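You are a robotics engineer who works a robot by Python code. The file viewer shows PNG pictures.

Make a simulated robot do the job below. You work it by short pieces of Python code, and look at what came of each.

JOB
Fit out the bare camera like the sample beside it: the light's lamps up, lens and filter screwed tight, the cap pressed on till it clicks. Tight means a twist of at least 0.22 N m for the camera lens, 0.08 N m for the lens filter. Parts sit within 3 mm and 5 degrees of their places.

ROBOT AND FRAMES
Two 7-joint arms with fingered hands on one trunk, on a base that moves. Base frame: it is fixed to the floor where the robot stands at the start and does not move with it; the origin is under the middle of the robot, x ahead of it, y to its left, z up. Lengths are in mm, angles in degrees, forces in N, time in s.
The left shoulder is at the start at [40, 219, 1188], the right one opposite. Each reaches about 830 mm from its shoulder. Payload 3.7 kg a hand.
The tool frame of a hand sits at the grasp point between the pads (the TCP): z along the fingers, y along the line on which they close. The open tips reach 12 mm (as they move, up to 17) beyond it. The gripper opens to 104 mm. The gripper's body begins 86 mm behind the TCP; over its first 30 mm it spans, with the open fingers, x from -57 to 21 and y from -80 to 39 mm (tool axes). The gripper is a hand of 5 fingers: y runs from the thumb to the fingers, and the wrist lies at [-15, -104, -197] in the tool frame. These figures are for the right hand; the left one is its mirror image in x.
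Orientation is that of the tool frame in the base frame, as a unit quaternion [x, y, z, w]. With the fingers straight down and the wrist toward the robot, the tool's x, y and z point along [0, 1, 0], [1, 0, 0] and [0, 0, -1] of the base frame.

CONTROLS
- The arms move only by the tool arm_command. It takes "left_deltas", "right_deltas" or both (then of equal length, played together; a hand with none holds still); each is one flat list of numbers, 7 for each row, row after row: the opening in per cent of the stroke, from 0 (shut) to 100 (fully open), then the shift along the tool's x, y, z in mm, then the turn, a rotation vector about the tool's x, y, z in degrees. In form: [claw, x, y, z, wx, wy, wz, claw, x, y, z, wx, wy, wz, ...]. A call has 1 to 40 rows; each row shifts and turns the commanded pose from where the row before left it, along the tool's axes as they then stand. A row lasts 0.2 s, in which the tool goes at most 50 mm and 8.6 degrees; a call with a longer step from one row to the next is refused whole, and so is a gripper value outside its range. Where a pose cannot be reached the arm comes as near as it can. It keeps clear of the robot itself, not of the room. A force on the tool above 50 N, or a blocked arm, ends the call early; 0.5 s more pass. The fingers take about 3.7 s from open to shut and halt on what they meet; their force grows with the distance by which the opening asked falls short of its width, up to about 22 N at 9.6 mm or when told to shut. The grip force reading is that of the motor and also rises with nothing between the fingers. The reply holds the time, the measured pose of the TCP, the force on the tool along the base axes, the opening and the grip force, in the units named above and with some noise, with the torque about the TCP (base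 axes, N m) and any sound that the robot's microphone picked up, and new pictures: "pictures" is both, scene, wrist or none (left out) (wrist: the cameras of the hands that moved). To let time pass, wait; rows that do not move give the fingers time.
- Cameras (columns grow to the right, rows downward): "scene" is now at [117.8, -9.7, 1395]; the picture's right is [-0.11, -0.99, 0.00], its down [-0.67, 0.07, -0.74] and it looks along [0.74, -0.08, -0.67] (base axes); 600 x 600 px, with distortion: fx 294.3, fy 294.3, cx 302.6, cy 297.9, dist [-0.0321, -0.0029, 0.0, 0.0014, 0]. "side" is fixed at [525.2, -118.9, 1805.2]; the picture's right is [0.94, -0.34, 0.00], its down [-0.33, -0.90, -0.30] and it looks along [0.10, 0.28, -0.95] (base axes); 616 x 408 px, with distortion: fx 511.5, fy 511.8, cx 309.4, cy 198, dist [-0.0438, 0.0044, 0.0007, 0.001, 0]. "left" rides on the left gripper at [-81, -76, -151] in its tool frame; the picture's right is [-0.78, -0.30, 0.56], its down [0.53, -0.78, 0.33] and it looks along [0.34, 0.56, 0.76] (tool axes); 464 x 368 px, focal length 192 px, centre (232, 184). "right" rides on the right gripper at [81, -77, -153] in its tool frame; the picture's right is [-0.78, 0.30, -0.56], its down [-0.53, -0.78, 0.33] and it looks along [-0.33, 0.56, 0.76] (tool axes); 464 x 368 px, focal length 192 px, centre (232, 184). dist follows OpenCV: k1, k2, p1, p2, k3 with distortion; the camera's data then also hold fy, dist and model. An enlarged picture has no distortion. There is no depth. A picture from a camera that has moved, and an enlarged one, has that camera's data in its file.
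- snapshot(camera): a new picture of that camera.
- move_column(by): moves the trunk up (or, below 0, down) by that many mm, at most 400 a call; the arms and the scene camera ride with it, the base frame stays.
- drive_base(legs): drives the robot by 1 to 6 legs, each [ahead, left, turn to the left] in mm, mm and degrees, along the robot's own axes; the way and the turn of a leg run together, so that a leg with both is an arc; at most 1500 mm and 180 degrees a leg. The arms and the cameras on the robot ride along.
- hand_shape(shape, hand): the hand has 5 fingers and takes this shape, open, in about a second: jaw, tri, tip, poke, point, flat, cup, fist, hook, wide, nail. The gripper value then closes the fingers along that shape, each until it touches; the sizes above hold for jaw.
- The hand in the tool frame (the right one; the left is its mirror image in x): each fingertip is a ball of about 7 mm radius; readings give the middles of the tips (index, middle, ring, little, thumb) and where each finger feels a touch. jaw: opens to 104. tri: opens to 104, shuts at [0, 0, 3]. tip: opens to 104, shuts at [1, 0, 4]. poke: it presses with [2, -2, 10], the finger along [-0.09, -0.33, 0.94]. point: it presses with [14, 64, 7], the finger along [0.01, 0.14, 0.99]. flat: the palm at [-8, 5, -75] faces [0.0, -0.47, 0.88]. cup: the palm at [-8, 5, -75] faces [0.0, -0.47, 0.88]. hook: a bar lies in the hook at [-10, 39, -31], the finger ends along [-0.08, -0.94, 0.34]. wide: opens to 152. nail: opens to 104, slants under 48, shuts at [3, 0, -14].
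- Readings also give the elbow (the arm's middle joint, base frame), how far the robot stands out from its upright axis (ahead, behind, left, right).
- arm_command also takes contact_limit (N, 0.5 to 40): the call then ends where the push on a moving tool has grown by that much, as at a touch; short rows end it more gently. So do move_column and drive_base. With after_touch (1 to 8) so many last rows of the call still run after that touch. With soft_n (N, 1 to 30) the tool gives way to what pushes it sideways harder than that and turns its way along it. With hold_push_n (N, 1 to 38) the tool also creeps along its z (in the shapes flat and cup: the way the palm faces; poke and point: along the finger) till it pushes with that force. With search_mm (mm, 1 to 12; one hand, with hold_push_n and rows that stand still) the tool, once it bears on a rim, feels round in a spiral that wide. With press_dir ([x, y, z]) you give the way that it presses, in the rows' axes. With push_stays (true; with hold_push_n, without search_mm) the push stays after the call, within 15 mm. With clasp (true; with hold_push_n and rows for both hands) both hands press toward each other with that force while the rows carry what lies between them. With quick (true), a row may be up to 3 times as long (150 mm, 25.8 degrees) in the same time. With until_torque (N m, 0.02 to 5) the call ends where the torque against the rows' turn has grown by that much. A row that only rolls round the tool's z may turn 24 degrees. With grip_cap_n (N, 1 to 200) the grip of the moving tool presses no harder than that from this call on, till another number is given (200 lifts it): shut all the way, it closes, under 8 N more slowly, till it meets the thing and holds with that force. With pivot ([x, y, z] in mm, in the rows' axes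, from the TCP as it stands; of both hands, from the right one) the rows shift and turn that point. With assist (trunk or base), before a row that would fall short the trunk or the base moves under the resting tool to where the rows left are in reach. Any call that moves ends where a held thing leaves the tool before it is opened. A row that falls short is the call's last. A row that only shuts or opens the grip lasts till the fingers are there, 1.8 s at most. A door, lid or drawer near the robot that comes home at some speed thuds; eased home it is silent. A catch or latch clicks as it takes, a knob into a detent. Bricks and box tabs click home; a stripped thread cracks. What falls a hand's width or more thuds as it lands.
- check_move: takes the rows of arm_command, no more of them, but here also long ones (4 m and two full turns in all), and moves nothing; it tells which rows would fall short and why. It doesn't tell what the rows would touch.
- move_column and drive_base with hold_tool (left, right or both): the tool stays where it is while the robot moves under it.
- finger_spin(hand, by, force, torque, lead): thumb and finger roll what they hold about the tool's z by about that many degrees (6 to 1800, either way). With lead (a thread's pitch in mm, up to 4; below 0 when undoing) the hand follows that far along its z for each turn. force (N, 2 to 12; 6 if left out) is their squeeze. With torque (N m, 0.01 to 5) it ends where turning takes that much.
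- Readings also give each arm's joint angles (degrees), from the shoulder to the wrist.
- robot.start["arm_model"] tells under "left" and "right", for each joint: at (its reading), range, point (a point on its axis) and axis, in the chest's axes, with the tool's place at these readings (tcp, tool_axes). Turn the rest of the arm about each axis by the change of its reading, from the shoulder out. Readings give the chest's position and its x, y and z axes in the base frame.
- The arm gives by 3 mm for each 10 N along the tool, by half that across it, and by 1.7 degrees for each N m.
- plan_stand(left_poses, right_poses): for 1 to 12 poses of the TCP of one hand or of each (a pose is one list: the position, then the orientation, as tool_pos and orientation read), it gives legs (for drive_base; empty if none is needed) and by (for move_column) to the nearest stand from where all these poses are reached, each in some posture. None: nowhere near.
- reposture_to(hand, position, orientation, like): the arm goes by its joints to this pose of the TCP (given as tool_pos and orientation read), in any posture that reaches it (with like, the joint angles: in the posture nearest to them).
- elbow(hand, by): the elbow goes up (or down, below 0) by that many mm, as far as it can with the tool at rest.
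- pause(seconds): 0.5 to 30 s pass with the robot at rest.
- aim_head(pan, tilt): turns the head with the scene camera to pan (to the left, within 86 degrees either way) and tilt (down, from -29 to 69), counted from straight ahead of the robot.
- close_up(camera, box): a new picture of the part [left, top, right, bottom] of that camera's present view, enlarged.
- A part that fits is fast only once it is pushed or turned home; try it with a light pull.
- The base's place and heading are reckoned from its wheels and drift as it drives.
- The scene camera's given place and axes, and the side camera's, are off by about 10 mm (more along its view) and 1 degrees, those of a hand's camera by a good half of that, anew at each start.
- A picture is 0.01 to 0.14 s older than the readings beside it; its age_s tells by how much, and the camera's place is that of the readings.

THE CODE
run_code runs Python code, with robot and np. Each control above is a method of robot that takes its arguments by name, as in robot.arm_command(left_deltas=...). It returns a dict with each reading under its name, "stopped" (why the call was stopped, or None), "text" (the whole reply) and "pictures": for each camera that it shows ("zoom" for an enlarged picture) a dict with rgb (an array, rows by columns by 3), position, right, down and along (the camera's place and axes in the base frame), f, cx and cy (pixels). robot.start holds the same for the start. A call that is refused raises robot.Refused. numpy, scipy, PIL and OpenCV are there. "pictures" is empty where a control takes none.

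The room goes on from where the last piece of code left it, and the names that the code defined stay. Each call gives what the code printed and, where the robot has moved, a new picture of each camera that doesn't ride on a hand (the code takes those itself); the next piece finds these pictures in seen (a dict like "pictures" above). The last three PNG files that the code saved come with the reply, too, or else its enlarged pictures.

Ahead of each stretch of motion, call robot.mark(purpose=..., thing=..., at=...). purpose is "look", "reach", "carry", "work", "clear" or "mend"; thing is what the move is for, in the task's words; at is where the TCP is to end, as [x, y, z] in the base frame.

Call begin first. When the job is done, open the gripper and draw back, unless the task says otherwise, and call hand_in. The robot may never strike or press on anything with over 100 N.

Request:
begin()

```text
The code runs in /workdir/runs/start0.
time: 0.0
left_tool_pos: [510.2, 274.2, 1181.6]
left_orientation: [0.707, 0.707, 0.0, 0.001]
left_contact_force: [0.0, 0.6, -0.1]
left_torque: [0.0, 0.01, -0.01]
left_grip_width: 103.4
left_grasp_force: 0.0
left_shape: jaw
left_fingertips: [[-5.9, 57.4, 2.5], [11.1, 59.2, 3.3], [27.1, 60.0, 0.6], [43.5, 56.9, -19.2], [-0.6, -59.5, 2.1]]
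left_joint angles: [90.4, 52.3, -52.5, 101.5, 70.1, -100.6, 40.1]
left_elbow: [246.4, 459.2, 1198.8]
right_tool_pos: [546.5, -220.9, 1175.2]
right_orientation: [0.707, 0.707, 0.0, 0.0]
right_contact_force: [0.0, -0.4, 0.3]
right_torque: [-0.01, -0.01, 0.0]
right_grip_width: 103.9
right_grasp_force: 0.1
right_shape: jaw
right_fingertips: [[6.0, 58.0, 2.2], [-10.4, 59.1, 3.9], [-28.1, 59.7, 0.2], [-43.5, 56.4, -18.7], [0.3, -58.7, 2.9]]
right_joint angles: [114.9, 47.6, -89.8, 95.3, -99.1, 82.0, -131.7]
right_elbow: [246.3, -442.1, 1284.5]
trunk travel left (down, up): [-424.0, 47.0]
robot x, y, heading: [-3.1, 0.5, 0.1]
stands out: [623.0, 326.0, 539.0, 506.0]
chest position: [2.7, -0.5, 1187.2]
chest axes: [[1.0, 0.0, -0.0025], [0.0, 1.0, -0.0002], [0.0025, 0.0002, 1.0]]
head pan, tilt: [-6.0, 42.0]
at 0 s; pictures: scene, side
```

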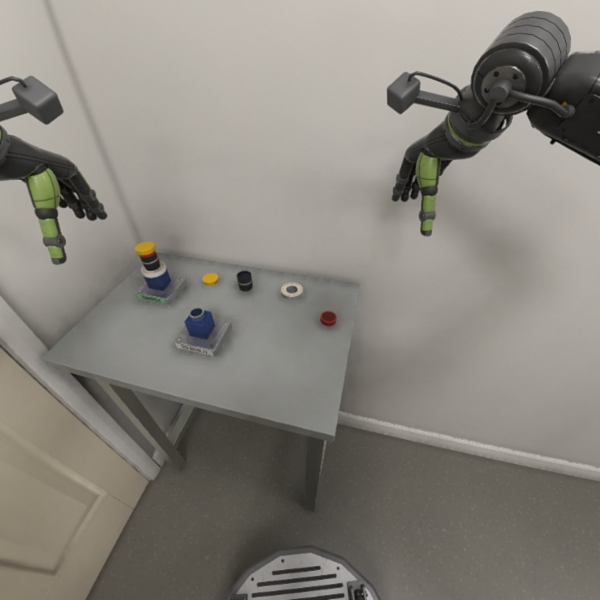

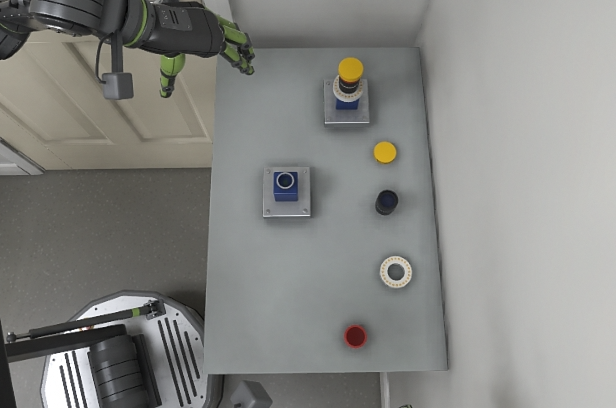

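```python
from PIL import Image
import json
print(robot.start.keys())
for k,v in robot.start['pictures'].items():
    print(k,{a:b for a,b in v.items() if a!='rgb'})
print(robot.start['arm_model'])
Z={}
def zoom(cam,box,name):
    r=robot.close_up(camera=cam,box=box)
    p=r['pictures']['zoom']
    Z[name]=p
    Image.fromarray(p['rgb']).save(name+'.png')
    print(name,p['rgb'].shape,{a:b for a,b in p.items() if a!='rgb'})
    return p
zoom('scene',[115,230,205,320],'sc_sample')
zoom('scene',[160,285,250,375],'sc_bare')
zoom('scene',[190,235,350,395],'sc_parts')
```

```text
dict_keys(['stopped', 'text', 'time', 'left_tool_pos', 'left_orientation', 'left_contact_force', 'left_torque', 'left_grip_width', 'left_grasp_force', 'left_shape', 'left_fingertips', 'left_joint angles', 'left_elbow', 'right_tool_pos', 'right_orientation', 'right_contact_force', 'right_torque', 'right_grip_width', 'right_grasp_force', 'right_shape', 'right_fingertips', 'right_joint angles', 'right_elbow', 'trunk travel left (down, up)', 'robot x, y, heading', 'stands out', 'chest position', 'chest axes', 'head pan, tilt', 'pictures', 'arm_model'])
scene {'position': array([ 117.8,   -9.7, 1395. ]), 'right': array([-1.051e-01, -9.945e-01,  5.000e-04]), 'down': array([-0.667 ,  0.0701, -0.7417]), 'along': array([ 0.7376, -0.0782, -0.6707]), 'f': 294.3, 'cx': 302.6, 'cy': 297.9, 'fy': 294.3, 'dist': array([-0.0321, -0.0029,  0.    ,  0.0014,  0.    ]), 'model': 'radial', 'age_s': 0.025}
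right {'position': array([ 468.8, -140.4, 1327.6]), 'right': array([ 0.2978, -0.7755,  0.5568]), 'down': array([-0.7778, -0.5353, -0.3295]), 'along': array([ 0.5535, -0.3349, -0.7625]), 'f': 192.5, 'cx': 232.0, 'cy': 184.0, 'age_s': 0.033}
left {'position': array([ 437.1,  193.2, 1332.7]), 'right': array([-0.2954, -0.777 , -0.5559]), 'down': array([-0.7779,  0.5334, -0.3322]), 'along': array([ 0.5546,  0.3343, -0.762 ]), 'f': 192.5, 'cx': 232.0, 'cy': 184.0, 'age_s': 0.041}
side {'position': array([ 525.2, -118.9, 1805.2]), 'right': array([ 0.9389, -0.3443,  0.    ]), 'down': array([-0.3286, -0.8961, -0.2984]), 'along': array([ 0.1027,  0.2801, -0.9545]), 'f': 511.5, 'cx': 309.4, 'cy': 198.0, 'fy': 511.8, 'dist': array([-0.0438,  0.0044,  0.0007,  0.001 ,  0.    ]), 'model': 'radial', 'age_s': 0.017}
{'left': {'at': [90.44, 52.29, -52.47, 101.46, 70.1, -100.65, 40.13], 'range': [[-66.0, 170.0], [-23.0, 147.0], [-147.0, 147.0], [2.0, 144.0], [-164.0, 164.0], [-115.0, 115.0], [-172.0, 172.0]], 'point': [[37.0, 150.4, 0.7], [37.0, 218.9, 0.7], [95.2, 294.2, 1.3], [243.5, 460.2, 15.1], [303.6, 414.5, 74.0], [400.6, 288.5, 193.9], [433.8, 288.5, 150.1]], 'axis': [[0.0, -1.0, -0.0002], [-0.0102, -0.0002, 0.9999], [-0.6116, -0.7912, -0.0064], [0.4901, -0.3724, -0.7881], [-0.4873, 0.6326, -0.6019], [-0.5128, -0.7652, -0.3892], [-0.6046, 0.0, 0.7965]], 'slides': [False, False, False, False, False, False, False], 'tcp': [505.7, 273.5, -3.0], 'tool_axes': [[-0.0008, 1.0, -0.0007], [1.0, 0.0008, 0.0035], [0.0035, -0.0007, -1.0]]}, 'right': {'at': [114.88, 47.6, -89.81, 95.29, -99.07, 82.0, -131.69], 'range': [[-66.0, 170.0], [-23.0, 147.0], [-147.0, 147.0], [2.0, 144.0], [-164.0, 164.0], [-115.0, 115.0], [-172.0, 172.0]], 'point': [[37.0, -150.9, 0.7], [37.0, -219.4, 0.6], [95.2, -289.7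, 27.8], [244.2, -440.1, 97.4], [314.6, -384.3, 130.6], [435.8, -237.1, 187.9], [469.1, -237.1, 144.1]], 'axis': [[0.0, -1.0, -0.0002], [0.423, 0.0002, -0.9061], [0.611, -0.7385, 0.2851], [-0.4252, -0.0024, 0.9051], [0.6086, 0.7395, 0.2878], [-0.5946, 0.6651, -0.4517], [0.605, 0.0001, -0.7962]], 'slides': [False, False, False, False, False, False, False], 'tcp': [541.0, -222.1, -8.9], 'tool_axes': [[0.0, 1.0, 0.0002], [1.0, 0.0, 0.004], [0.004, 0.0002, -1.0]]}}
sc_sample (600, 600, 3) {'position': array([ 117.8,   -9.7, 1395. ]), 'right': array([-1.051e-01, -9.945e-01,  5.000e-04]), 'down': array([-0.667 ,  0.0701, -0.7417]), 'along': array([ 0.7376, -0.0782, -0.6707]), 'f': 1897.7, 'cx': 1232.8, 'cy': 450.4, 'age_s': 0.025}
sc_bare (600, 600, 3) {'position': array([ 117.8,   -9.7, 1395. ]), 'right': array([-1.051e-01, -9.945e-01,  5.000e-04]), 'down': array([-0.667 ,  0.0701, -0.7417]), 'along': array([ 0.7376, -0.0782, -0.6707]), 'f': 1924.0, 'cx': 944.2, 'cy': 87.3, 'age_s': 0.025}
sc_parts (600, 600, 3) {'position': array([ 117.8,   -9.7, 1395. ]), 'right': array([-1.051e-01, -9.945e-01,  5.000e-04]), 'down': array([-0.667 ,  0.0701, -0.7417]), 'along': array([ 0.7376, -0.0782, -0.6707]), 'f': 1093.7, 'cx': 422.9, 'cy': 235.5, 'age_s': 0.025}
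at 0 s; pictures: sc_sample.png, sc_bare.png, sc_parts.png
```

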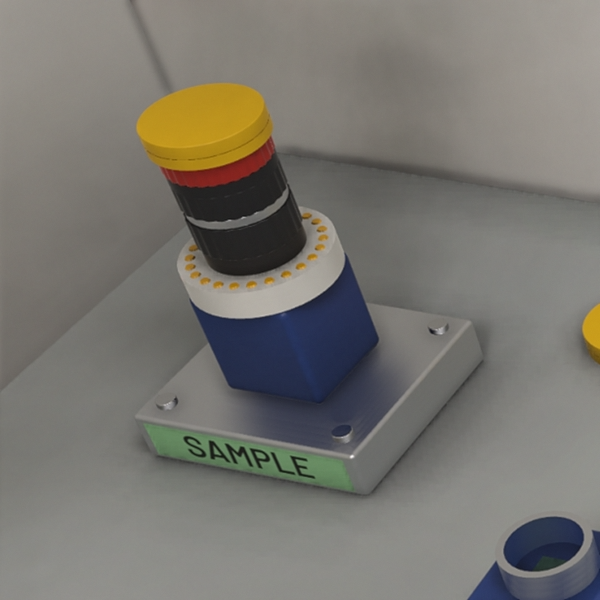

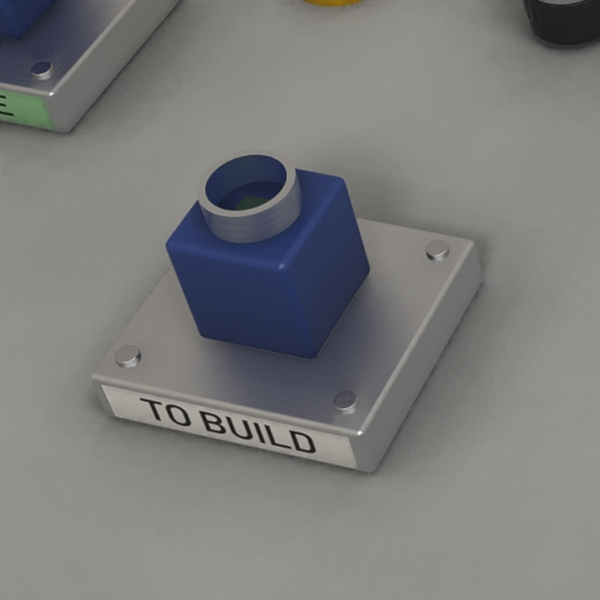

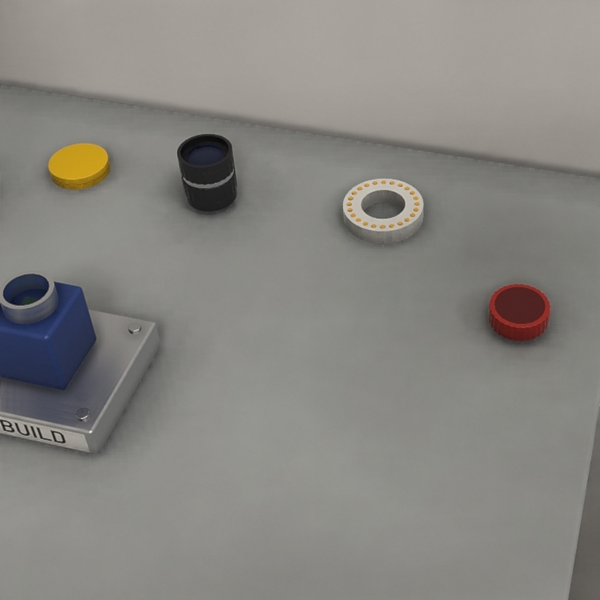

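```python
def sheet(names,out,n=2):
    ims=[Z[k]['rgb'] for k in names]
    h=max(i.shape[0] for i in ims); w=max(i.shape[1] for i in ims)
    S=np.zeros((h*((len(ims)+n-1)//n),w*n,3),np.uint8)
    for j,i in enumerate(ims):
        S[(j//n)*h:(j//n)*h+i.shape[0],(j%n)*w:(j%n)*w+i.shape[1]]=i
    Image.fromarray(S).save(out)
def zoom(cam,box,name,save=True):
    r=robot.close_up(camera=cam,box=box)
    p=r['pictures']['zoom']
    Z[name]=p
    if save: Image.fromarray(p['rgb']).save(name+'.png')
    print(name,p['rgb'].shape,p['f'],p['cx'],p['cy'])
    return p
zoom('scene',[195,250,260,315],'sc_caplens')
zoom('scene',[275,270,345,340],'sc_ringfil')
```

```text
sc_caplens (600, 600, 3) 2688.8 989.7 441.6
sc_ringfil (600, 600, 3) 2521.2 236.8 239.1
at 0 s; pictures: sc_caplens.png, sc_ringfil.png
```

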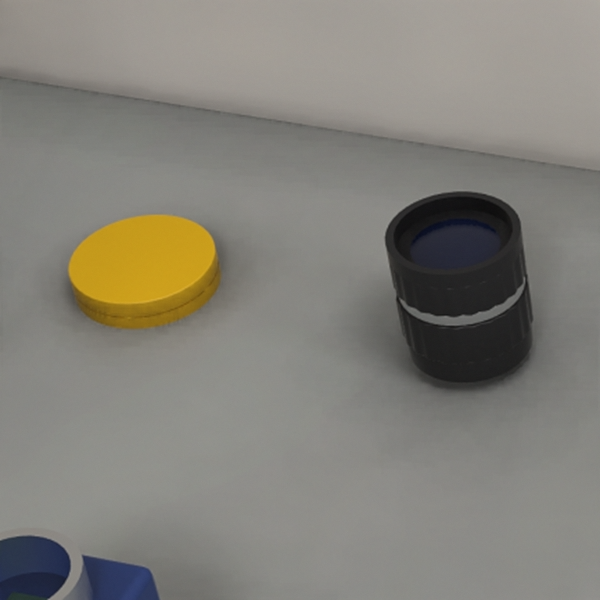

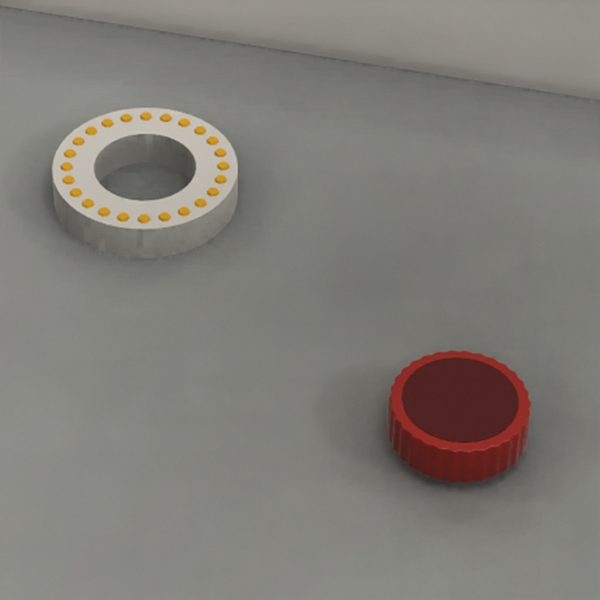

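```python
zoom('side',[236,156,338,224],'sd_bare')
zoom('side',[290,52,410,132],'sd_sample')
zoom('side',[322,135,452,221],'sd_caplens')
```

```text
sd_bare (411, 616, 3) 3083.9 443.3 253.6
sd_sample (411, 616, 3) 2602.2 100.4 746.5
sd_caplens (411, 616, 3) 2413.6 -59.5 300.0
at 0 s; pictures: sd_bare.png, sd_sample.png, sd_caplens.png
```

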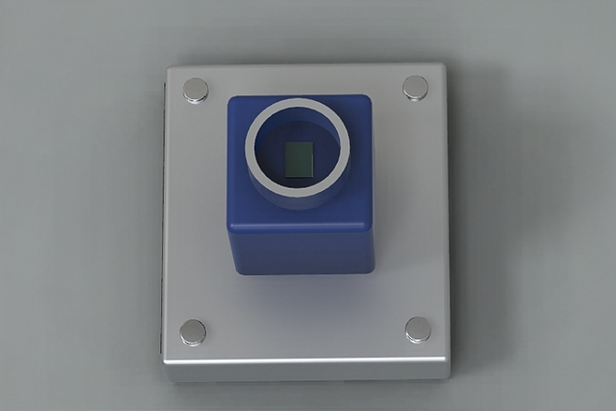

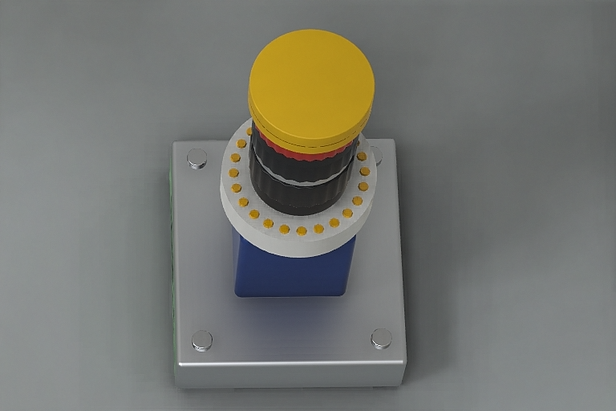

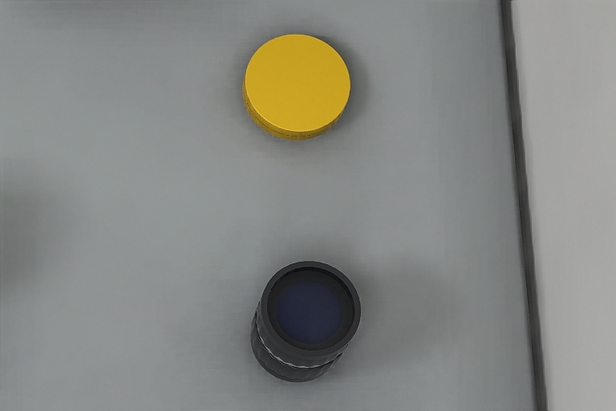

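```python
zoom('side',[345,238,447,306],'sd_ring')
zoom('side',[305,302,407,370],'sd_fil')
a=robot.start['pictures']
Image.fromarray(np.hstack([a['left']['rgb'],a['right']['rgb']])).save('wr.png')
```

```text
sd_ring (411, 616, 3) 3073.7 -214.3 -240.6
sd_fil (411, 616, 3) 3056.1 28.1 -622.1
at 0 s; pictures: sd_ring.png, sd_fil.png, wr.png
```

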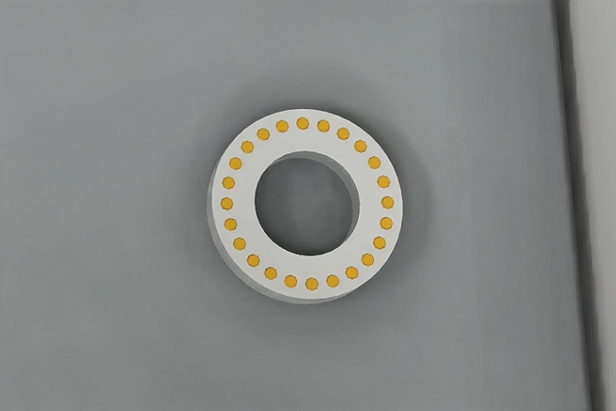

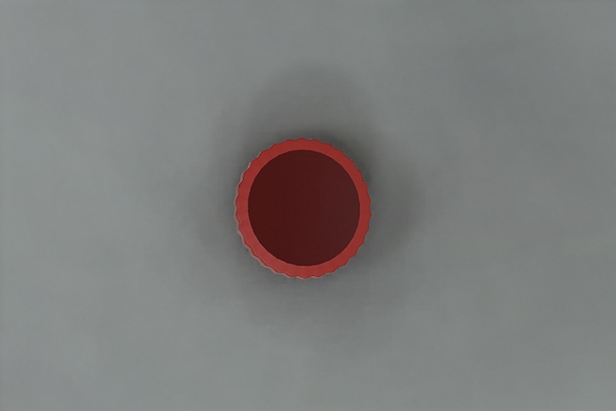

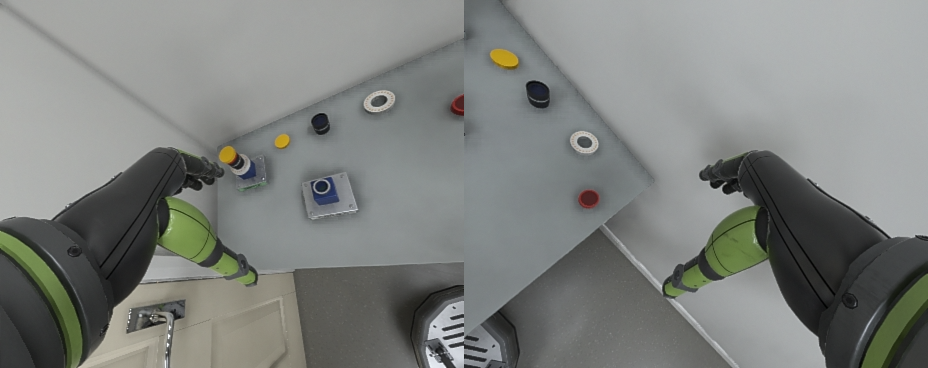

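```python
zoom('left',[285,160,375,231],'l_bare',False)
zoom('left',[262,98,352,169],'l_caplens',False)
zoom('left',[345,72,421,132],'l_ring',False)
zoom('left',[205,135,281,195],'l_sample',False)
sheet(['l_bare','l_caplens','l_ring','l_sample'],'L.png')
zoom('right',[15,40,105,111],'r_caplens',False)
zoom('right',[82,112,158,172],'r_ring',False)
zoom('right',[87,169,163,229],'r_fil',False)
sheet(['r_caplens','r_ring','r_fil'],'R.png')
```

```text
l_bare (368, 464, 3) 992.4 -273.2 124.7
l_caplens (368, 464, 3) 992.4 -154.7 444.4
l_ring (368, 464, 3) 1175.2 -689.9 684.6
l_sample (368, 464, 3) 1175.2 164.8 300.0
r_caplens (368, 464, 3) 992.4 1118.8 743.4
r_ring (368, 464, 3) 1175.2 915.8 440.4
r_fil (368, 464, 3) 1175.2 885.3 92.4
at 0 s; pictures: L.png, R.png
```

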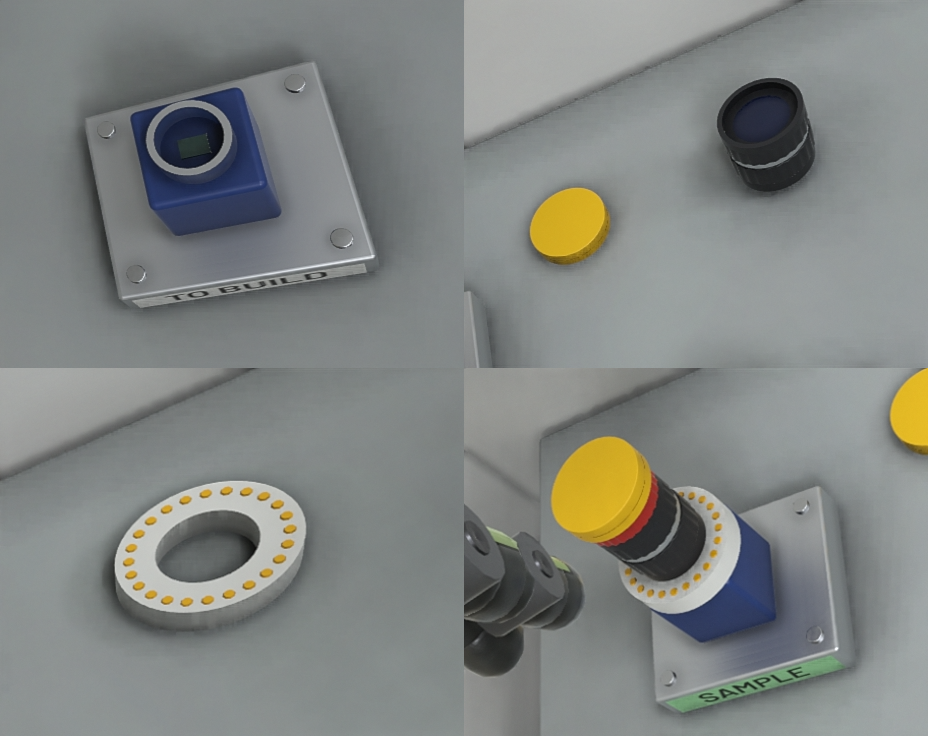

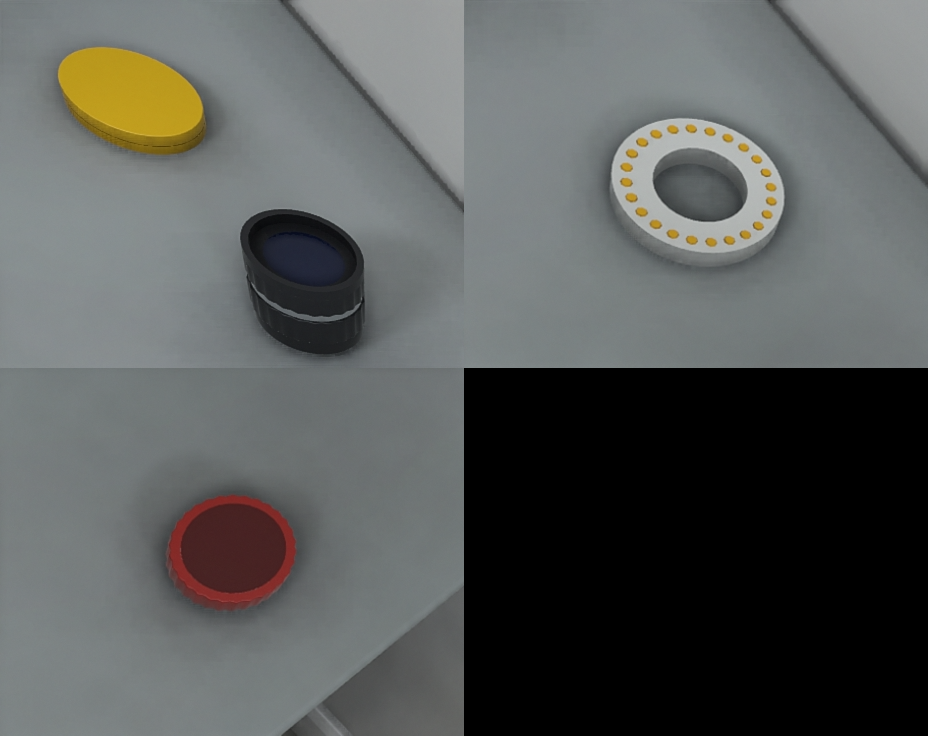

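```python
from scipy.optimize import least_squares
from scipy.spatial.transform import Rotation as Rot
import cv2
def camR(p): 
    M=np.array([p['right'],p['down'],p['along']],float).T
    U,_,Vt=np.linalg.svd(M); return U@Vt
def proj(p,X,corr=None):
    R=camR(p); c=np.array(p['position'],float)
    if corr is not None:
        c=c+R@corr[:3]; R=R@Rot.from_rotvec(np.radians(corr[3:6])).as_matrix()
    q=(np.atleast_2d(X)-c)@R
    x=q[:,0]/q[:,2]; y=q[:,1]/q[:,2]
    if 'dist' in p and p['dist'] is not None:
        k1,k2,p1,p2,k3=p['dist']; r2=x*x+y*y; s=1+k1*r2+k2*r2**2+k3*r2**3
        x,y=x*s+2*p1*x*y+p2*(r2+2*x*x), y*s+p1*(r2+2*y*y)+2*p2*x*y
    return np.stack([p['f']*x+p['cx'],p.get('fy',p['f'])*y+p['cy']],1)
def ray(p,uv,corr=None):
    R=camR(p); c=np.array(p['position'],float)
    if corr is not None:
        c=c+R@corr[:3]; R=R@Rot.from_rotvec(np.radians(corr[3:6])).as_matrix()
    if 'dist' in p:
        K=np.array([[p['f'],0,p['cx']],[0,p['fy'],p['cy']],[0,0,1]])
        x,y=cv2.undistortPoints(np.array([[uv]],float),K,np.array(p['dist'])).ravel()
    else:
        x=(uv[0]-p['cx'])/p['f']; y=(uv[1]-p['cy'])/p['f']
    d=R@np.array([x,y,1]); return c,d/np.linalg.norm(d)
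def onz(p,uv,z,corr=None):
    c,d=ray(p,uv,corr); return c+d*(z-c[2])/d[2]
def tri(rs):
    A=np.zeros((3,3)); b=np.zeros(3)
    for c,d in rs:
        P=np.eye(3)-np.outer(d,d); A+=P; b+=P@c
    X=np.linalg.solve(A,b)
    return X,[round(float(np.linalg.norm(np.cross(X-c,d))),1) for c,d in rs]
for k in ['scene','side','left','right']: Z[{'scene':'sc','side':'sd','left':'l','right':'r'}[k]+'_0']=robot.start['pictures'][k]
obs={
'mount':[('sc_bare',(246.5,183.5)),('sd_bare',(297.5,147.5)),('l_bare',(189,137.5))],
'b_nl':[('sc_bare',(127.5,354)),('sd_bare',(195,88)),('l_bare',(135,274))],
'b_nr':[('sc_bare',(345,399)),('sd_bare',(192,331)),('l_bare',(341.5,238))],
'b_fr':[('sc_bare',(437,248)),('sd_bare',(418,329)),('l_bare',(294.5,83))],
'b_fl':[('sd_bare',(415,86)),('l_bare',(105,130))],
'cap':[('sc_caplens',(143,259)),('sd_caplens',(297.5,82.5)),('l_caplens',(567.5-464,222.5)),('r_caplens',(131,92))],
'lens':[('sc_caplens',(453.5,233)),('sd_caplens',(311,305.5)),('l_caplens',(761-464,112.5)),('r_caplens',(302,250))],
'ring':[('sc_ringfil',(145,167.5)),('sd_ring',(307,203.5)),('l_ring',(209,546.5-368)),('r_ring',(699.5-464,185))],
'fil':[('sc_ringfil',(460,400)),('sd_fil',(304,207.5)),('r_fil',(233,548-368))],
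'scap':[('sc_sample',(202,116)),('sd_sample',(312,84)),('l_sample',(597.5-464,489-368))],
's_nl':[('sc_sample',(166,400)),('sd_sample',(197,157)),('l_sample',(669-464,678-368))],
's_nr':[('sc_sample',(342,432)),('sd_sample',(202,340)),('l_sample',(814-464,634-368))],
's_fr':[('sc_sample',(438,327)),('sd_sample',(381,338)),('l_sample',(800-464,506-368))],
}
for k,v in obs.items():
    X,e=tri([ray(Z[n],uv) for n,uv in v]); print(k,X.round(1),e)
cams=['sc','sd','l','r']
sig={'sc':[7,7,12,.7,.7,.7],'sd':[7,7,12,.7,.7,.7],'l':[4,4,6,.4,.4,.4],'r':[4,4,6,.4,.4,.4]}
names=list(obs)
X0=np.array([tri([ray(Z[n],uv) for n,uv in obs[k]])[0] for k in names])
def res(x):
    C={c:x[6*i:6*i+6] for i,c in enumerate(cams)}; X=x[24:].reshape(-1,3); r=[]
    for c in cams: r+=list(C[c]/sig[c])
    for i,k in enumerate(names):
        for n,uv in obs[k]:
            r+=list((proj(Z[n],X[i],C[n.split('_')[0]])[0]-uv)/1.0)
    zs=[X[i,2] for i,k in enumerate(names) if k[:2] in('b_','s_')]
    r+=list((np.array(zs)-np.mean(zs))/0.2)
    return np.array(r)
s=least_squares(res,np.r_[np.zeros(24),X0.ravel()])
C={c:s.x[6*i:6*i+6] for i,c in enumerate(cams)}
P={k:s.x[24:].reshape(-1,3)[i] for i,k in enumerate(names)}
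print(s.cost,{c:v.round(2) for c,v in C.items()})
for k in P: print(k,P[k].round(1))
print(np.abs(s.fun[24:]).max())
```

```text
mount [591.8 179.9 941.1] [6.5, 3.0, 5.5]
b_nl [571.9 229.4 884.5] [5.8, 2.9, 4.8]
b_nr [546.4 154.2 881.4] [6.4, 4.1, 5.5]
b_fr [612.6 130.7 881.6] [7.8, 4.0, 6.6]
b_fl [637.4 210.2 881.5] [2.8, 2.8]
cap [798.3 192.2 869.6] [10.8, 1.4, 8.2, 8.3]
lens [757.7  91.3 903.2] [11.5, 2.4, 8.4, 8.2]
ring [728.7 -34.5 865.8] [12.1, 2.9, 10.1, 8.1]
fil [ 607.7 -118.9  882. ] [6.4, 7.2, 4.6]
scap [ 762.6  316.3 1008. ] [7.9, 1.0, 8.2]
s_nl [743.  364.6 892.4] [5.7, 0.7, 5.5]
s_nr [718.4 291.  890.2] [6.4, 1.0, 5.9]
s_fr [784.6 268.6 888.4] [8.0, 1.2, 7.3]
18.74847141002719 {'sc': array([-6.21,  7.64,  9.14, -0.14, -0.38, -0.68]), 'sd': array([-3.3 ,  7.16, -5.99,  0.39,  0.44, -0.23]), 'l': array([ 0.46,  0.67, -8.21, -0.11, -0.02,  0.47]), 'r': array([ 0.94, -4.72,  5.24,  0.23,  0.22,  0.09])}
mount [593.  183.7 926.7]
b_nl [573.1 234.9 867.8]
b_nr [546.  157.2 867.9]
b_fr [613.8 133.5 867.9]
b_fl [640.9 211.5 867.9]
cap [808.9 198.5 853.4]
lens [765.2  94.2 890.8]
ring [734.2 -33.8 855.8]
fil [ 619.  -117.2  859.8]
scap [772.9 327.6 989.5]
s_nl [753.9 378.8 867.9]
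s_nr [726.9 301.1 867.9]
s_fr [794.3 277.6 867.8]
1.8589688624180667
at 0 s; pictures: none, as the robot has not moved
```

```python
def cor(n): return C[n.split('_')[0]]
def rad(n,uv,k): 
    return np.linalg.norm(onz(Z[n],uv,P[k][2],cor(n))-P[k])
print('ring R',[rad('sd_ring',u,'ring').round(1) for u in [(403,203),(211.5,203),(307,109),(307,299)]],'in',[rad('sd_ring',u,'ring').round(1) for u in [(359.5,203),(254.5,203)]])
print('fil R',[rad('sd_fil',u,'fil').round(1) for u in [(371,207),(237,207),(304,139)]],'in',[rad('sd_fil',u,'fil').round(1) for u in [(360,207),(248,207)]])
print('cap R',[rad('sd_caplens',u,'cap').round(1) for u in [(350.5,82),(245,82)]])
print('lens R',[rad('sd_caplens',u,'lens').round(1) for u in [(361,305),(261,305)]],[rad('sd_caplens',u,'lens').round(1) for u in [(355,305),(267.5,305)]])
print('mount R',[rad('sd_bare',u,'mount').round(1) for u in [(350,147),(245.5,147)]],[rad('sd_bare',u,'mount').round(1) for u in [(341,147),(254,147)]])
def zat(n,uv,c,r):
    # height at which the ray meets the upright cylinder (near side)
    o,d=ray(Z[n],uv,cor(n)); a=d[:2]@d[:2]; w=o[:2]-c[:2]; b=2*w@d[:2]; cc=w@w-r*r
    t=(-b-np.sqrt(b*b-4*a*cc))/2/a; return round((o+t*d)[2],1)
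print('ring bottom',zat('sc_ringfil',(146,259),P['ring'],30),zat('sc_ringfil',(144,229),P['ring'],30))
print('fil bottom',zat('sc_ringfil',(456,483),P['fil'],20.3),zat('sc_ringfil',(459,451),P['fil'],20.3))
print('cap bottom',[zat('sc_caplens',u,P['cap'],22.3) for u in [(150,303),(152,317),(155,327)]])
print('lens',[zat('sc_caplens',u,P['lens'],19.8) for u in [(458,275),(462,317),(463,325),(470,381)]])
print('mount',[zat('sc_bare',u,P['mount'],16) for u in [(255,215),(261,240)]])
print('sample',[zat('sc_sample',u,P['scap'],r) for u,r in [((213,147),22.3),((216,159),22.3),((218,168),22.3),((222,185),20.3),((235,220),20),((238,228),20),((255,273),19.5),((262,291),30),((270,316),30)]])
# plate corner, top and bottom
for n,a,b in [('sc_bare',(359,434),(371,474)),('sc_bare',(283,266),(314,358))]:
    pass
X,e=tri([ray(Z['sc_bare'],(359,434),C['sc']),ray(Z['sd_bare'],(165,360),C['sd']),ray(Z['l_bare'],(375,256),C['l'])]);print('plate top corner',X,e)
X,e=tri([ray(Z['sc_bare'],(371,474),C['sc']),ray(Z['sd_bare'],(170,383),C['sd'])]);print('plate bottom corner',X,e)
X,e=tri([ray(Z['sc_bare'],(283,266),C['sc']),ray(Z['sd_bare'],(230,226),C['sd']),ray(Z['l_bare'],(265,183),C['l'])]);print('body top corner',X,e)
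for uv in [(204,374),(448,370),(419,47),(217,50)]: print('table',onz(Z['sd_0'],uv,843,C['sd']).round(0))
for uv in [(334,434),(360,284),(45,356)]: print('table',onz(Z['sc_0'],uv,843,C['sc']).round(0))
for uv in [(345,423),(590,478)]: print('wall floor',onz(Z['sc_0'],uv,0,C['sc']).round(0))
for uv in [(152,478),(90,598)]: print('door floor',onz(Z['sc_0'],uv,0,C['sc']).round(0))
```

```text
ring R [np.float64(30.0), np.float64(29.7), np.float64(29.8), np.float64(29.7)] in [np.float64(16.4), np.float64(16.3)]
fil R [np.float64(20.2), np.float64(20.1), np.float64(20.1)] in [np.float64(16.9), np.float64(16.8)]
cap R [np.float64(22.8), np.float64(22.5)]
lens R [np.float64(20.2), np.float64(19.9)] [np.float64(17.8), np.float64(17.3)]
mount R [np.float64(15.9), np.float64(15.8)] [np.float64(13.2), np.float64(13.2)]
ring bottom 843.6 856.3
fil bottom 846.6 860.0
cap bottom [np.float64(852.8), np.float64(847.3), np.float64(843.2)]
lens [np.float64(890.2), np.float64(874.4), np.float64(871.4), np.float64(849.4)]
mount [np.float64(926.6), np.float64(914.9)]
sample [np.float64(988.8), np.float64(983.7), np.float64(979.9), np.float64(971.3), np.float64(955.1), np.float64(951.4), np.float64(929.6), np.float64(927.7), np.float64(915.5)]
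plate top corner [534.57726833 151.6047591  864.15577245] [0.5, 0.6, 0.7]
plate bottom corner [534.36706262 151.58073118 841.48661534] [0.6, 0.6]
body top corner [566.19714913 170.59683476 914.22100016] [0.3, 0.4, 0.5]
table [341. -85. 843.]
table [ 756. -229.  843.]
table [980. 408. 843.]
table [559. 551. 843.]
table [340. -84. 843.]
table [ 757. -232.  843.]
table [566. 546. 843.]
wall floor [ 731. -270.    0.]
wall floor [  374. -1280.     0.]
door floor [563. 589.   0.]
door floor [189. 711.   0.]
at 0 s; pictures: none, as the robot has not moved
```

```python
zoom('scene',[20,330,400,600],'sc_legs')
zoom('side',[20,240,272,407],'sd_base')
for h in [100,150,200,250,300]:
    print(h,[np.linalg.norm(onz(Z['sd_0'],uv,h,C['sd'])[:2]).round(0) for uv in [(223,385),(40,395),(130,290)]],[np.linalg.norm(onz(Z['sc_0'],uv,h,C['sc'])[:2]).round(0) for uv in [(305,546),(230,597),(380,597)]])
for uv in [(310,510),(180,470)]: print('leg foot',onz(Z['sc_0'],uv,0,C['sc']).round(0))
R0=np.array([[0,1,0],[1,0,0],[0,0,-1.]]).T
def Ry(yaw): return Rot.from_euler('z',yaw,degrees=True).as_matrix()@R0
def pose(p,yaw): return [float(v) for v in p]+[float(v) for v in Rot.from_matrix(Ry(yaw)).as_quat()]
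L=[pose([734,-34,852],-20),pose([765,94,875],-10),pose([619,-117,855],-30),pose([809,198,852],-10),pose([593,184,925],-20),pose([593,184,960],60),pose([593,184,960],-120)]
print(robot.plan_stand(left_poses=L))
```

```text
sc_legs (600, 600, 3) 424.4 453.6 106.7
sd_base (411, 616, 3) 1217.9 704.9 -98.8
100 [np.float64(273.0), np.float64(312.0), np.float64(289.0)] [np.float64(275.0), np.float64(270.0), np.float64(279.0)]
150 [np.float64(280.0), np.float64(287.0), np.float64(279.0)] [np.float64(269.0), np.float64(262.0), np.float64(270.0)]
200 [np.float64(288.0), np.float64(262.0), np.float64(271.0)] [np.float64(262.0), np.float64(254.0), np.float64(262.0)]
250 [np.float64(295.0), np.float64(238.0), np.float64(264.0)] [np.float64(256.0), np.float64(247.0), np.float64(253.0)]
300 [np.float64(303.0), np.float64(213.0), np.float64(258.0)] [np.float64(250.0), np.float64(239.0), np.float64(245.0)]
leg foot [396. -64.   0.]
leg foot [587. 476.   0.]
{'stopped': None, 'text': 'legs: [[75.0, 0.0, 0.0], [0.0, 0.0, -30.0]]\nby: -100.0', 'legs': [[75.0, 0.0, 0.0], [0.0, 0.0, -30.0]], 'by': -100.0, 'pictures': {}}
at 0 s; pictures: scene, side, sc_legs.png, sd_base.png
```

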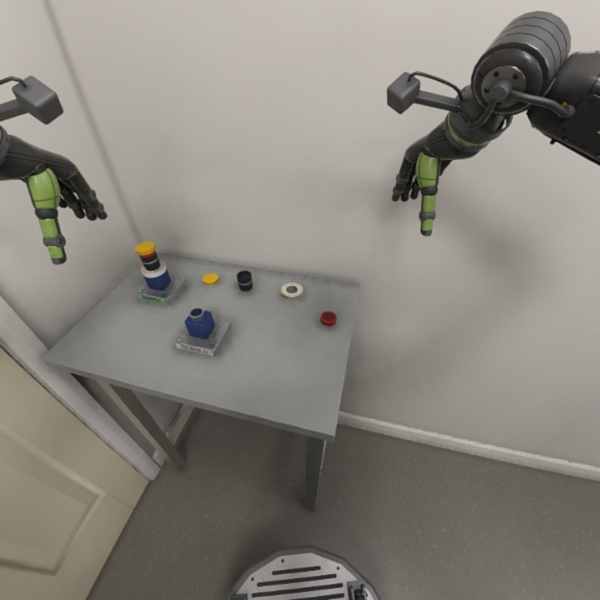

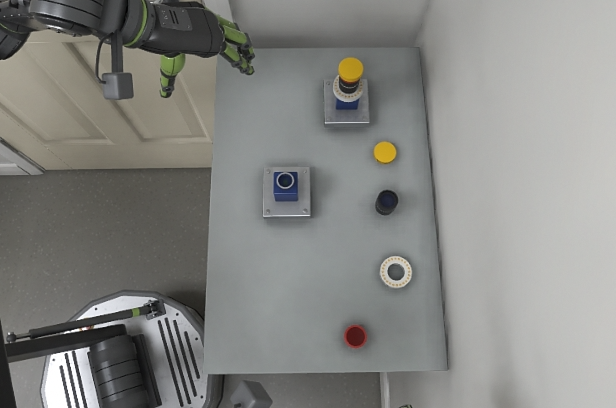

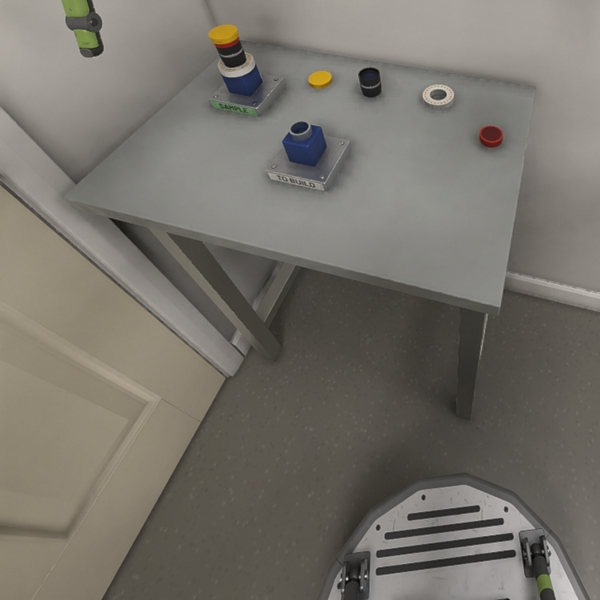

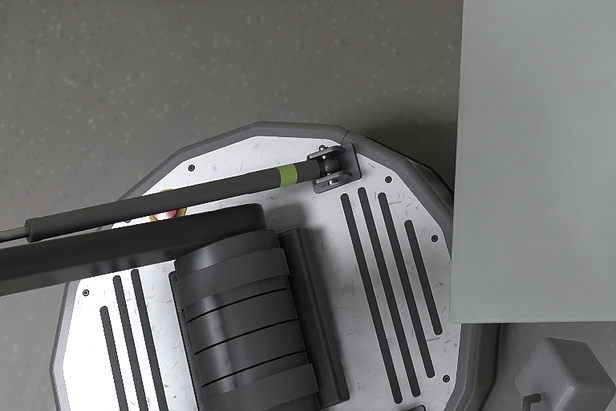

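```python
AM=robot.start['arm_model']
def fk(q,h='left'):
    m=AM[h]; R=np.eye(3); t=np.zeros(3); pts=[]
    for i in range(7):
        a=np.array(m['axis'][i]); a=a/np.linalg.norm(a); p=np.array(m['point'][i])
        pts.append(R@p+t)
        Ri=Rot.from_rotvec(a*np.radians(q[i]-m['at'][i])).as_matrix()
        t=R@(p-Ri@p)+t; R=R@Ri
    return R@np.array(m['tcp'])+t, R@np.array(m['tool_axes']).T, np.array(pts)
def ik(p,R,q0,h='left',w=0.02):
    rg=np.array(AM[h]['range']); mid=rg.mean(1); half=(rg[:,1]-rg[:,0])/2
    def f(q):
        a,B,_=fk(q,h)
        return np.r_[a-p,np.degrees(Rot.from_matrix(B@R.T).as_rotvec())*3,w*(q-q0),0.6*((q-mid)/half)**5]
    s=least_squares(f,np.clip(q0,rg[:,0]+1,rg[:,1]-1),bounds=(rg[:,0],rg[:,1]))
    return s.x,np.linalg.norm(s.fun[:6])
def tochest(p,R,st):
    Rc=Rot.from_euler('z',st[2],degrees=True).as_matrix(); c=np.array([st[0],st[1],st[3]])
    return Rc.T@(np.array(p)-c),Rc.T@R
st=(65,15,-20,1187)
q=np.array(AM['left']['at'])
for nm,p,y in [('ring',[734,-34,852],-20),('mount',[593,184,925],-20),('lens',[765,94,875],-20),('lens',[765,94,875],30),('lens',[765,94,875],50),('fil',[619,-117,855],-30),('fil',[619,-117,855],40),('cap',[809,198,852],-20)]:
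    q,e=ik(*tochest(p,Ry(y),st),q); print(nm,y,q.round(0),round(e,1),fk(q)[2][3].round(0))
for z in [960,980]:
  for ys in (range(-20,181,20),range(-20,-201,-20)):
    q=np.array(AM['left']['at'])
    for y in ys:
        q,e=ik(*tochest([593,184,z],Ry(y),st),q); print(z,y,q.round(0),round(e,1),fk(q)[2][3].round(0))
```

```text
ring -20 [ 63.  29. -69.  70.  41. -60.  44.] 0.0 [ 295.  358. -122.]
mount -20 [ 58.  81. -69. 122.  53. -57.  50.] 0.0 [101. 529. -30.]
lens -20 [ 66.  46. -72.  73.  56. -53.  32.] 0.0 [254. 434. -88.]
lens 30 [ 68.  34. -73.  68.  35. -83.  85.] 0.0 [294. 381. -95.]
lens 50 [ 70.  26. -73.  57.  34. -93.  98.] 0.0 [315. 342. -93.]
fil -30 [ 68.  27. -83.  88.  39. -64.  59.] 0.0 [ 308.  344. -108.]
fil 40 [  68.    4.  -80.   64.   34. -105.  115.] 0.0 [ 333.  223. -114.]
cap -20 [ 60.  47. -60.  55.  67. -48.   5.] 0.0 [ 241.  440. -103.]
960 -20 [ 65.  82. -69. 123.  58. -62.  48.] 0.0 [ 99. 530. -21.]
960 0 [ 65.  76. -69. 126.  49. -78.  72.] 0.0 [125. 523. -32.]
960 20 [ 67.  69. -70. 125.  46. -95.  91.] 0.0 [161. 508. -44.]
960 40 [  71.   62.  -73.  120.   48. -109.  109.] 0.0 [196. 490. -48.]
960 60 [  82.   56.  -87.  113.   58. -115.  131.] 0.0 [227. 472. -23.]
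960 80 [  93.   51. -100.  104.   73. -115.  150.] 0.0 [251. 454.  10.]
960 100 [  98.   47. -107.   95.   86. -115.  166.] 0.0 [267. 437.  27.]
960 120 [ 120.   31. -147.   86.  119.  -93.  172.] 0.7 [286. 374. 123.]
960 140 [ 114.   31. -147.   70.  131. -100.  172.] 24.3 [298. 371. 100.]
960 160 [ 106.   29. -147.   51.  142. -109.  172.] 51.4 [313. 364.  64.]
960 180 [  99.   29. -147.   36.  151. -115.  172.] 81.8 [318. 365.  29.]
960 -20 [ 65.  82. -69. 123.  58. -62.  48.] 0.0 [ 99. 530. -21.]
960 -40 [ 64.  83. -69. 117.  76. -52.  17.] 0.0 [ 89. 532. -16.]
960 -60 [ 63.  82. -67. 109.  96. -53. -17.] 0.0 [ 97. 530. -20.]
960 -80 [ 63.  77. -64. 100. 110. -63. -45.] 0.0 [119. 524. -31.]
960 -100 [ 65.  71. -63.  90. 115. -76. -66.] 0.0 [150. 513. -42.]
960 -120 [ 68.  64. -64.  82. 117. -91. -83.] 0.0 [184. 496. -49.]
960 -140 [  72.   58.  -68.   75.  116. -103. -100.] 0.0 [216. 477. -48.]
960 -160 [  78.   53.  -76.   70.  114. -111. -117.] 0.0 [242. 459. -37.]
960 -180 [  85.   49.  -88.   69.  113. -115. -134.] 0.0 [261. 444. -16.]
960 -200 [  93.   46. -102.   72.  112. -115. -152.] 0.0 [273. 432.  10.]
980 -20 [ 67.  82. -67. 123.  61. -64.  46.] 0.0 [ 99. 530. -17.]
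980 0 [ 68.  76. -68. 126.  52. -80.  70.] 0.0 [126. 523. -27.]
980 20 [ 70.  69. -69. 125.  48. -97.  90.] 0.0 [162. 509. -37.]
980 40 [  74.   62.  -74.  120.   50. -111.  109.] 0.0 [198. 490. -38.]
980 60 [  89.   57.  -90.  113.   62. -115.  131.] 0.0 [228. 473.  -4.]
980 80 [  98.   51. -103.  105.   76. -115.  150.] 0.0 [250. 453.  28.]
980 100 [ 103.   46. -111.   95.   89. -114.  165.] 0.0 [265. 436.  46.]
980 120 [ 122.   32. -146.   86.  119.  -96.  172.] 0.1 [279. 378. 131.]
980 140 [ 117.   31. -147.   71.  131. -102.  172.] 24.0 [293. 372. 111.]
980 160 [ 109.   29. -147.   52.  141. -111.  172.] 52.3 [310. 365.  75.]
980 180 [ 103.   31. -147.   40.  150. -115.  172.] 84.5 [312. 371.  46.]
980 -20 [ 67.  82. -67. 123.  61. -64.  46.] 0.0 [ 99. 530. -17.]
980 -40 [ 66.  84. -67. 117.  78. -55.  16.] 0.0 [ 89. 532. -13.]
980 -60 [ 65.  82. -65. 109.  97. -56. -16.] 0.0 [ 97. 531. -17.]
980 -80 [ 65.  77. -63. 100. 110. -65. -43.] 0.0 [119. 525. -27.]
980 -100 [ 67.  71. -62.  91. 116. -79. -64.] 0.0 [151. 513. -38.]
980 -120 [ 70.  64. -63.  82. 117. -93. -81.] 0.0 [185. 497. -44.]
980 -140 [  74.   58.  -67.   75.  116. -105.  -98.] 0.0 [217. 478. -41.]
980 -160 [  80.   53.  -76.   70.  115. -113. -115.] 0.0 [242. 460. -29.]
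980 -180 [  91.   49.  -93.   69.  117. -115. -134.] 0.0 [261. 445.   2.]
980 -200 [  98.   45. -107.   72.  115. -115. -152.] 0.0 [272. 431.  29.]
at 0 s; pictures: none, as the robot has not moved
```

```python
robot.mark(purpose='reach',thing='ring light',at=[734,-34,855])
r=robot.drive_base(legs=[[62,25,-20]])
print(r['text'])
r=robot.hand_shape(shape='tri',hand='left')
print(r['text'])
last=r
```

```text
time: 1.9
left_tool_pos: [641.1, 95.2, 1180.8]
left_orientation: [0.819, 0.573, -0.002, -0.001]
left_contact_force: [0.0, 0.6, -0.4]
left_torque: [0.03, -0.02, 0.01]
left_grip_width: 103.4
left_grasp_force: 0.1
left_shape: jaw
left_fingertips: [[-5.9, 57.4, 2.5], [11.1, 59.2, 3.3], [27.1, 60.0, 0.6], [43.5, 56.9, -19.2], [-0.6, -59.5, 2.1]]
left_joint angles: [90.5, 52.2, -52.5, 101.3, 70.1, -100.7, 40.1]
left_elbow: [458.2, 362.3, 1202.8]
right_tool_pos: [504.5, -381.1, 1175.2]
right_orientation: [0.82, 0.573, -0.001, -0.001]
right_contact_force: [0.8, 0.2, 0.0]
right_torque: [0.0, 0.01, 0.02]
right_grip_width: 103.9
right_grasp_force: 0.2
right_shape: jaw
right_fingertips: [[6.0, 58.0, 2.2], [-10.4, 59.1, 3.9], [-28.1, 59.7, 0.2], [-43.5, 56.4, -18.7], [0.3, -58.7, 2.9]]
right_joint angles: [114.8, 47.5, -89.8, 95.1, -99.0, 82.0, -131.8]
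right_elbow: [146.7, -484.9, 1284.8]
trunk travel left (down, up): [-424.0, 47.0]
robot x, y, heading: [64.4, 8.1, -20.1]
stands out: [624.0, 326.0, 538.0, 506.0]
chest position: [70.1, 14.1, 1186.4]
chest axes: [[0.9393, -0.3432, -0.003], [0.3432, 0.9393, -0.0002], [0.0029, -0.0009, 1.0]]
head pan, tilt: [-6.0, 42.0]
time: 2.8
left_tool_pos: [639.9, 95.8, 1180.9]
left_orientation: [0.819, 0.573, -0.001, 0.0]
left_contact_force: [0.2, -0.5, 0.1]
left_torque: [0.02, 0.02, -0.04]
left_grip_width: 102.4
left_grasp_force: 0.1
left_shape: tri
left_fingertips: [[-8.0, 57.8, 2.5], [9.7, 59.0, 4.6], [24.7, -7.0, -53.7], [36.7, -9.5, -55.7], [-1.2, -60.0, 2.6]]
left_joint angles: [90.5, 52.3, -52.5, 101.4, 70.1, -100.7, 40.1]
left_elbow: [458.2, 362.3, 1202.8]
right_tool_pos: [504.6, -381.0, 1176.2]
right_orientation: [0.82, 0.573, 0.0, -0.001]
right_contact_force: [-0.1, 0.0, -0.5]
right_torque: [0.0, -0.03, -0.01]
right_grip_width: 103.9
right_grasp_force: 0.1
right_shape: jaw
right_fingertips: [[6.0, 58.0, 2.2], [-10.4, 59.1, 3.9], [-28.1, 59.7, 0.2], [-43.5, 56.4, -18.7], [0.3, -58.7, 2.9]]
right_joint angles: [114.9, 47.6, -89.8, 95.2, -99.0, 82.1, -131.8]
right_elbow: [146.7, -484.9, 1284.8]
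trunk travel left (down, up): [-424.0, 47.0]
robot x, y, heading: [64.4, 8.1, -20.1]
stands out: [623.0, 326.0, 539.0, 506.0]
chest position: [68.7, 14.4, 1186.9]
chest axes: [[0.9393, -0.3432, -0.0024], [0.3432, 0.9393, -0.0002], [0.0024, -0.0007, 1.0]]
head pan, tilt: [-6.0, 42.0]
at 3 s; pictures: scene, side
```

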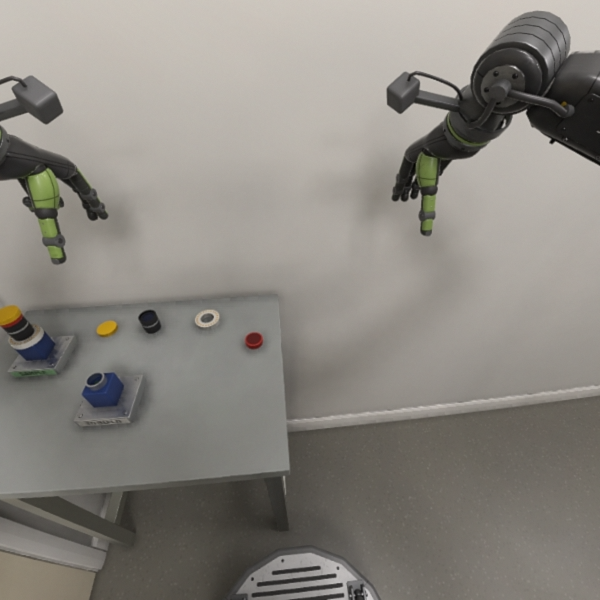

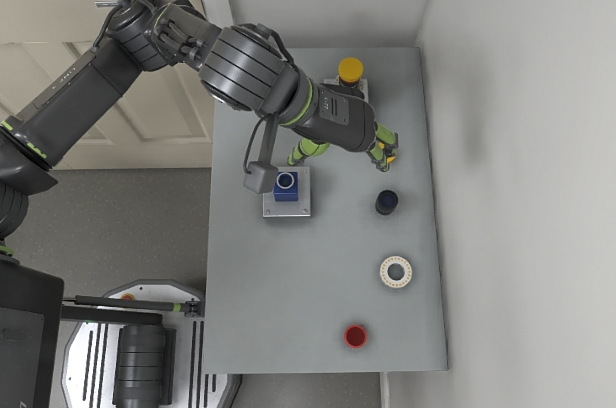

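```python
from scipy.ndimage import map_coordinates, gaussian_filter
for i in range(3):
    r=robot.snapshot(camera='left'); p=r['pictures']['left']
    print({k:v for k,v in r.items() if k not in('pictures',)}, p['position'],p['along'],p['right'])
def view(cam,X,rmm,name,corr=None,minbox=None):
    p=robot.snapshot(camera=cam)['pictures'][cam]
    H,W=p['rgb'].shape[:2]
    corr=C[{'scene':'sc','side':'sd','left':'l','right':'r'}[cam]]
    X=np.array(X,float)
    uv=proj(p,X+np.array([[np.cos(a),np.sin(a),0] for a in np.linspace(0,6.28,16)])*rmm,corr)
    c=(uv.min(0)+uv.max(0))/2; e=uv.max(0)-uv.min(0)
    s=min(1,max(e[0]/W,e[1]/H,1/6.0)); w,h=s*W,s*H
    l=np.clip(c[0]-w/2,0,W-w); t=np.clip(c[1]-h/2,0,H-h)
    z=robot.close_up(camera=cam,box=[int(round(v)) for v in (l,t,l+w,t+h)])['pictures']['zoom']
    Z[name]=z; return z
Image.fromarray(p['rgb']).save('a.png')
for k,rm in [('ring',45),('lens',45),('fil',40),('cap',40),('mount',70)]:
    view('left',P[k],rm,'l_1'+k); view('scene',P[k],rm,'sc_1'+k)
sheet(['l_1'+k for k in ['ring','lens','fil','cap','mount']],'L.png',3)
sheet(['sc_1'+k for k in ['ring','lens','fil','cap','mount']],'S.png',3)
```

```text
{'stopped': None, 'text': 'taken', 'taken': ''} [ 542.6   46.6 1333.4] [ 0.6344  0.123  -0.7632] [-0.5454 -0.6283 -0.5546]
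{'stopped': None, 'text': 'taken', 'taken': ''} [ 542.6   46.6 1333.4] [ 0.6344  0.123  -0.7632] [-0.5454 -0.6283 -0.5546]
{'stopped': None, 'text': 'taken', 'taken': ''} [ 542.6   46.6 1333.4] [ 0.6344  0.123  -0.7632] [-0.5454 -0.6283 -0.5546]
at 3 s; pictures: a.png, L.png, S.png
```

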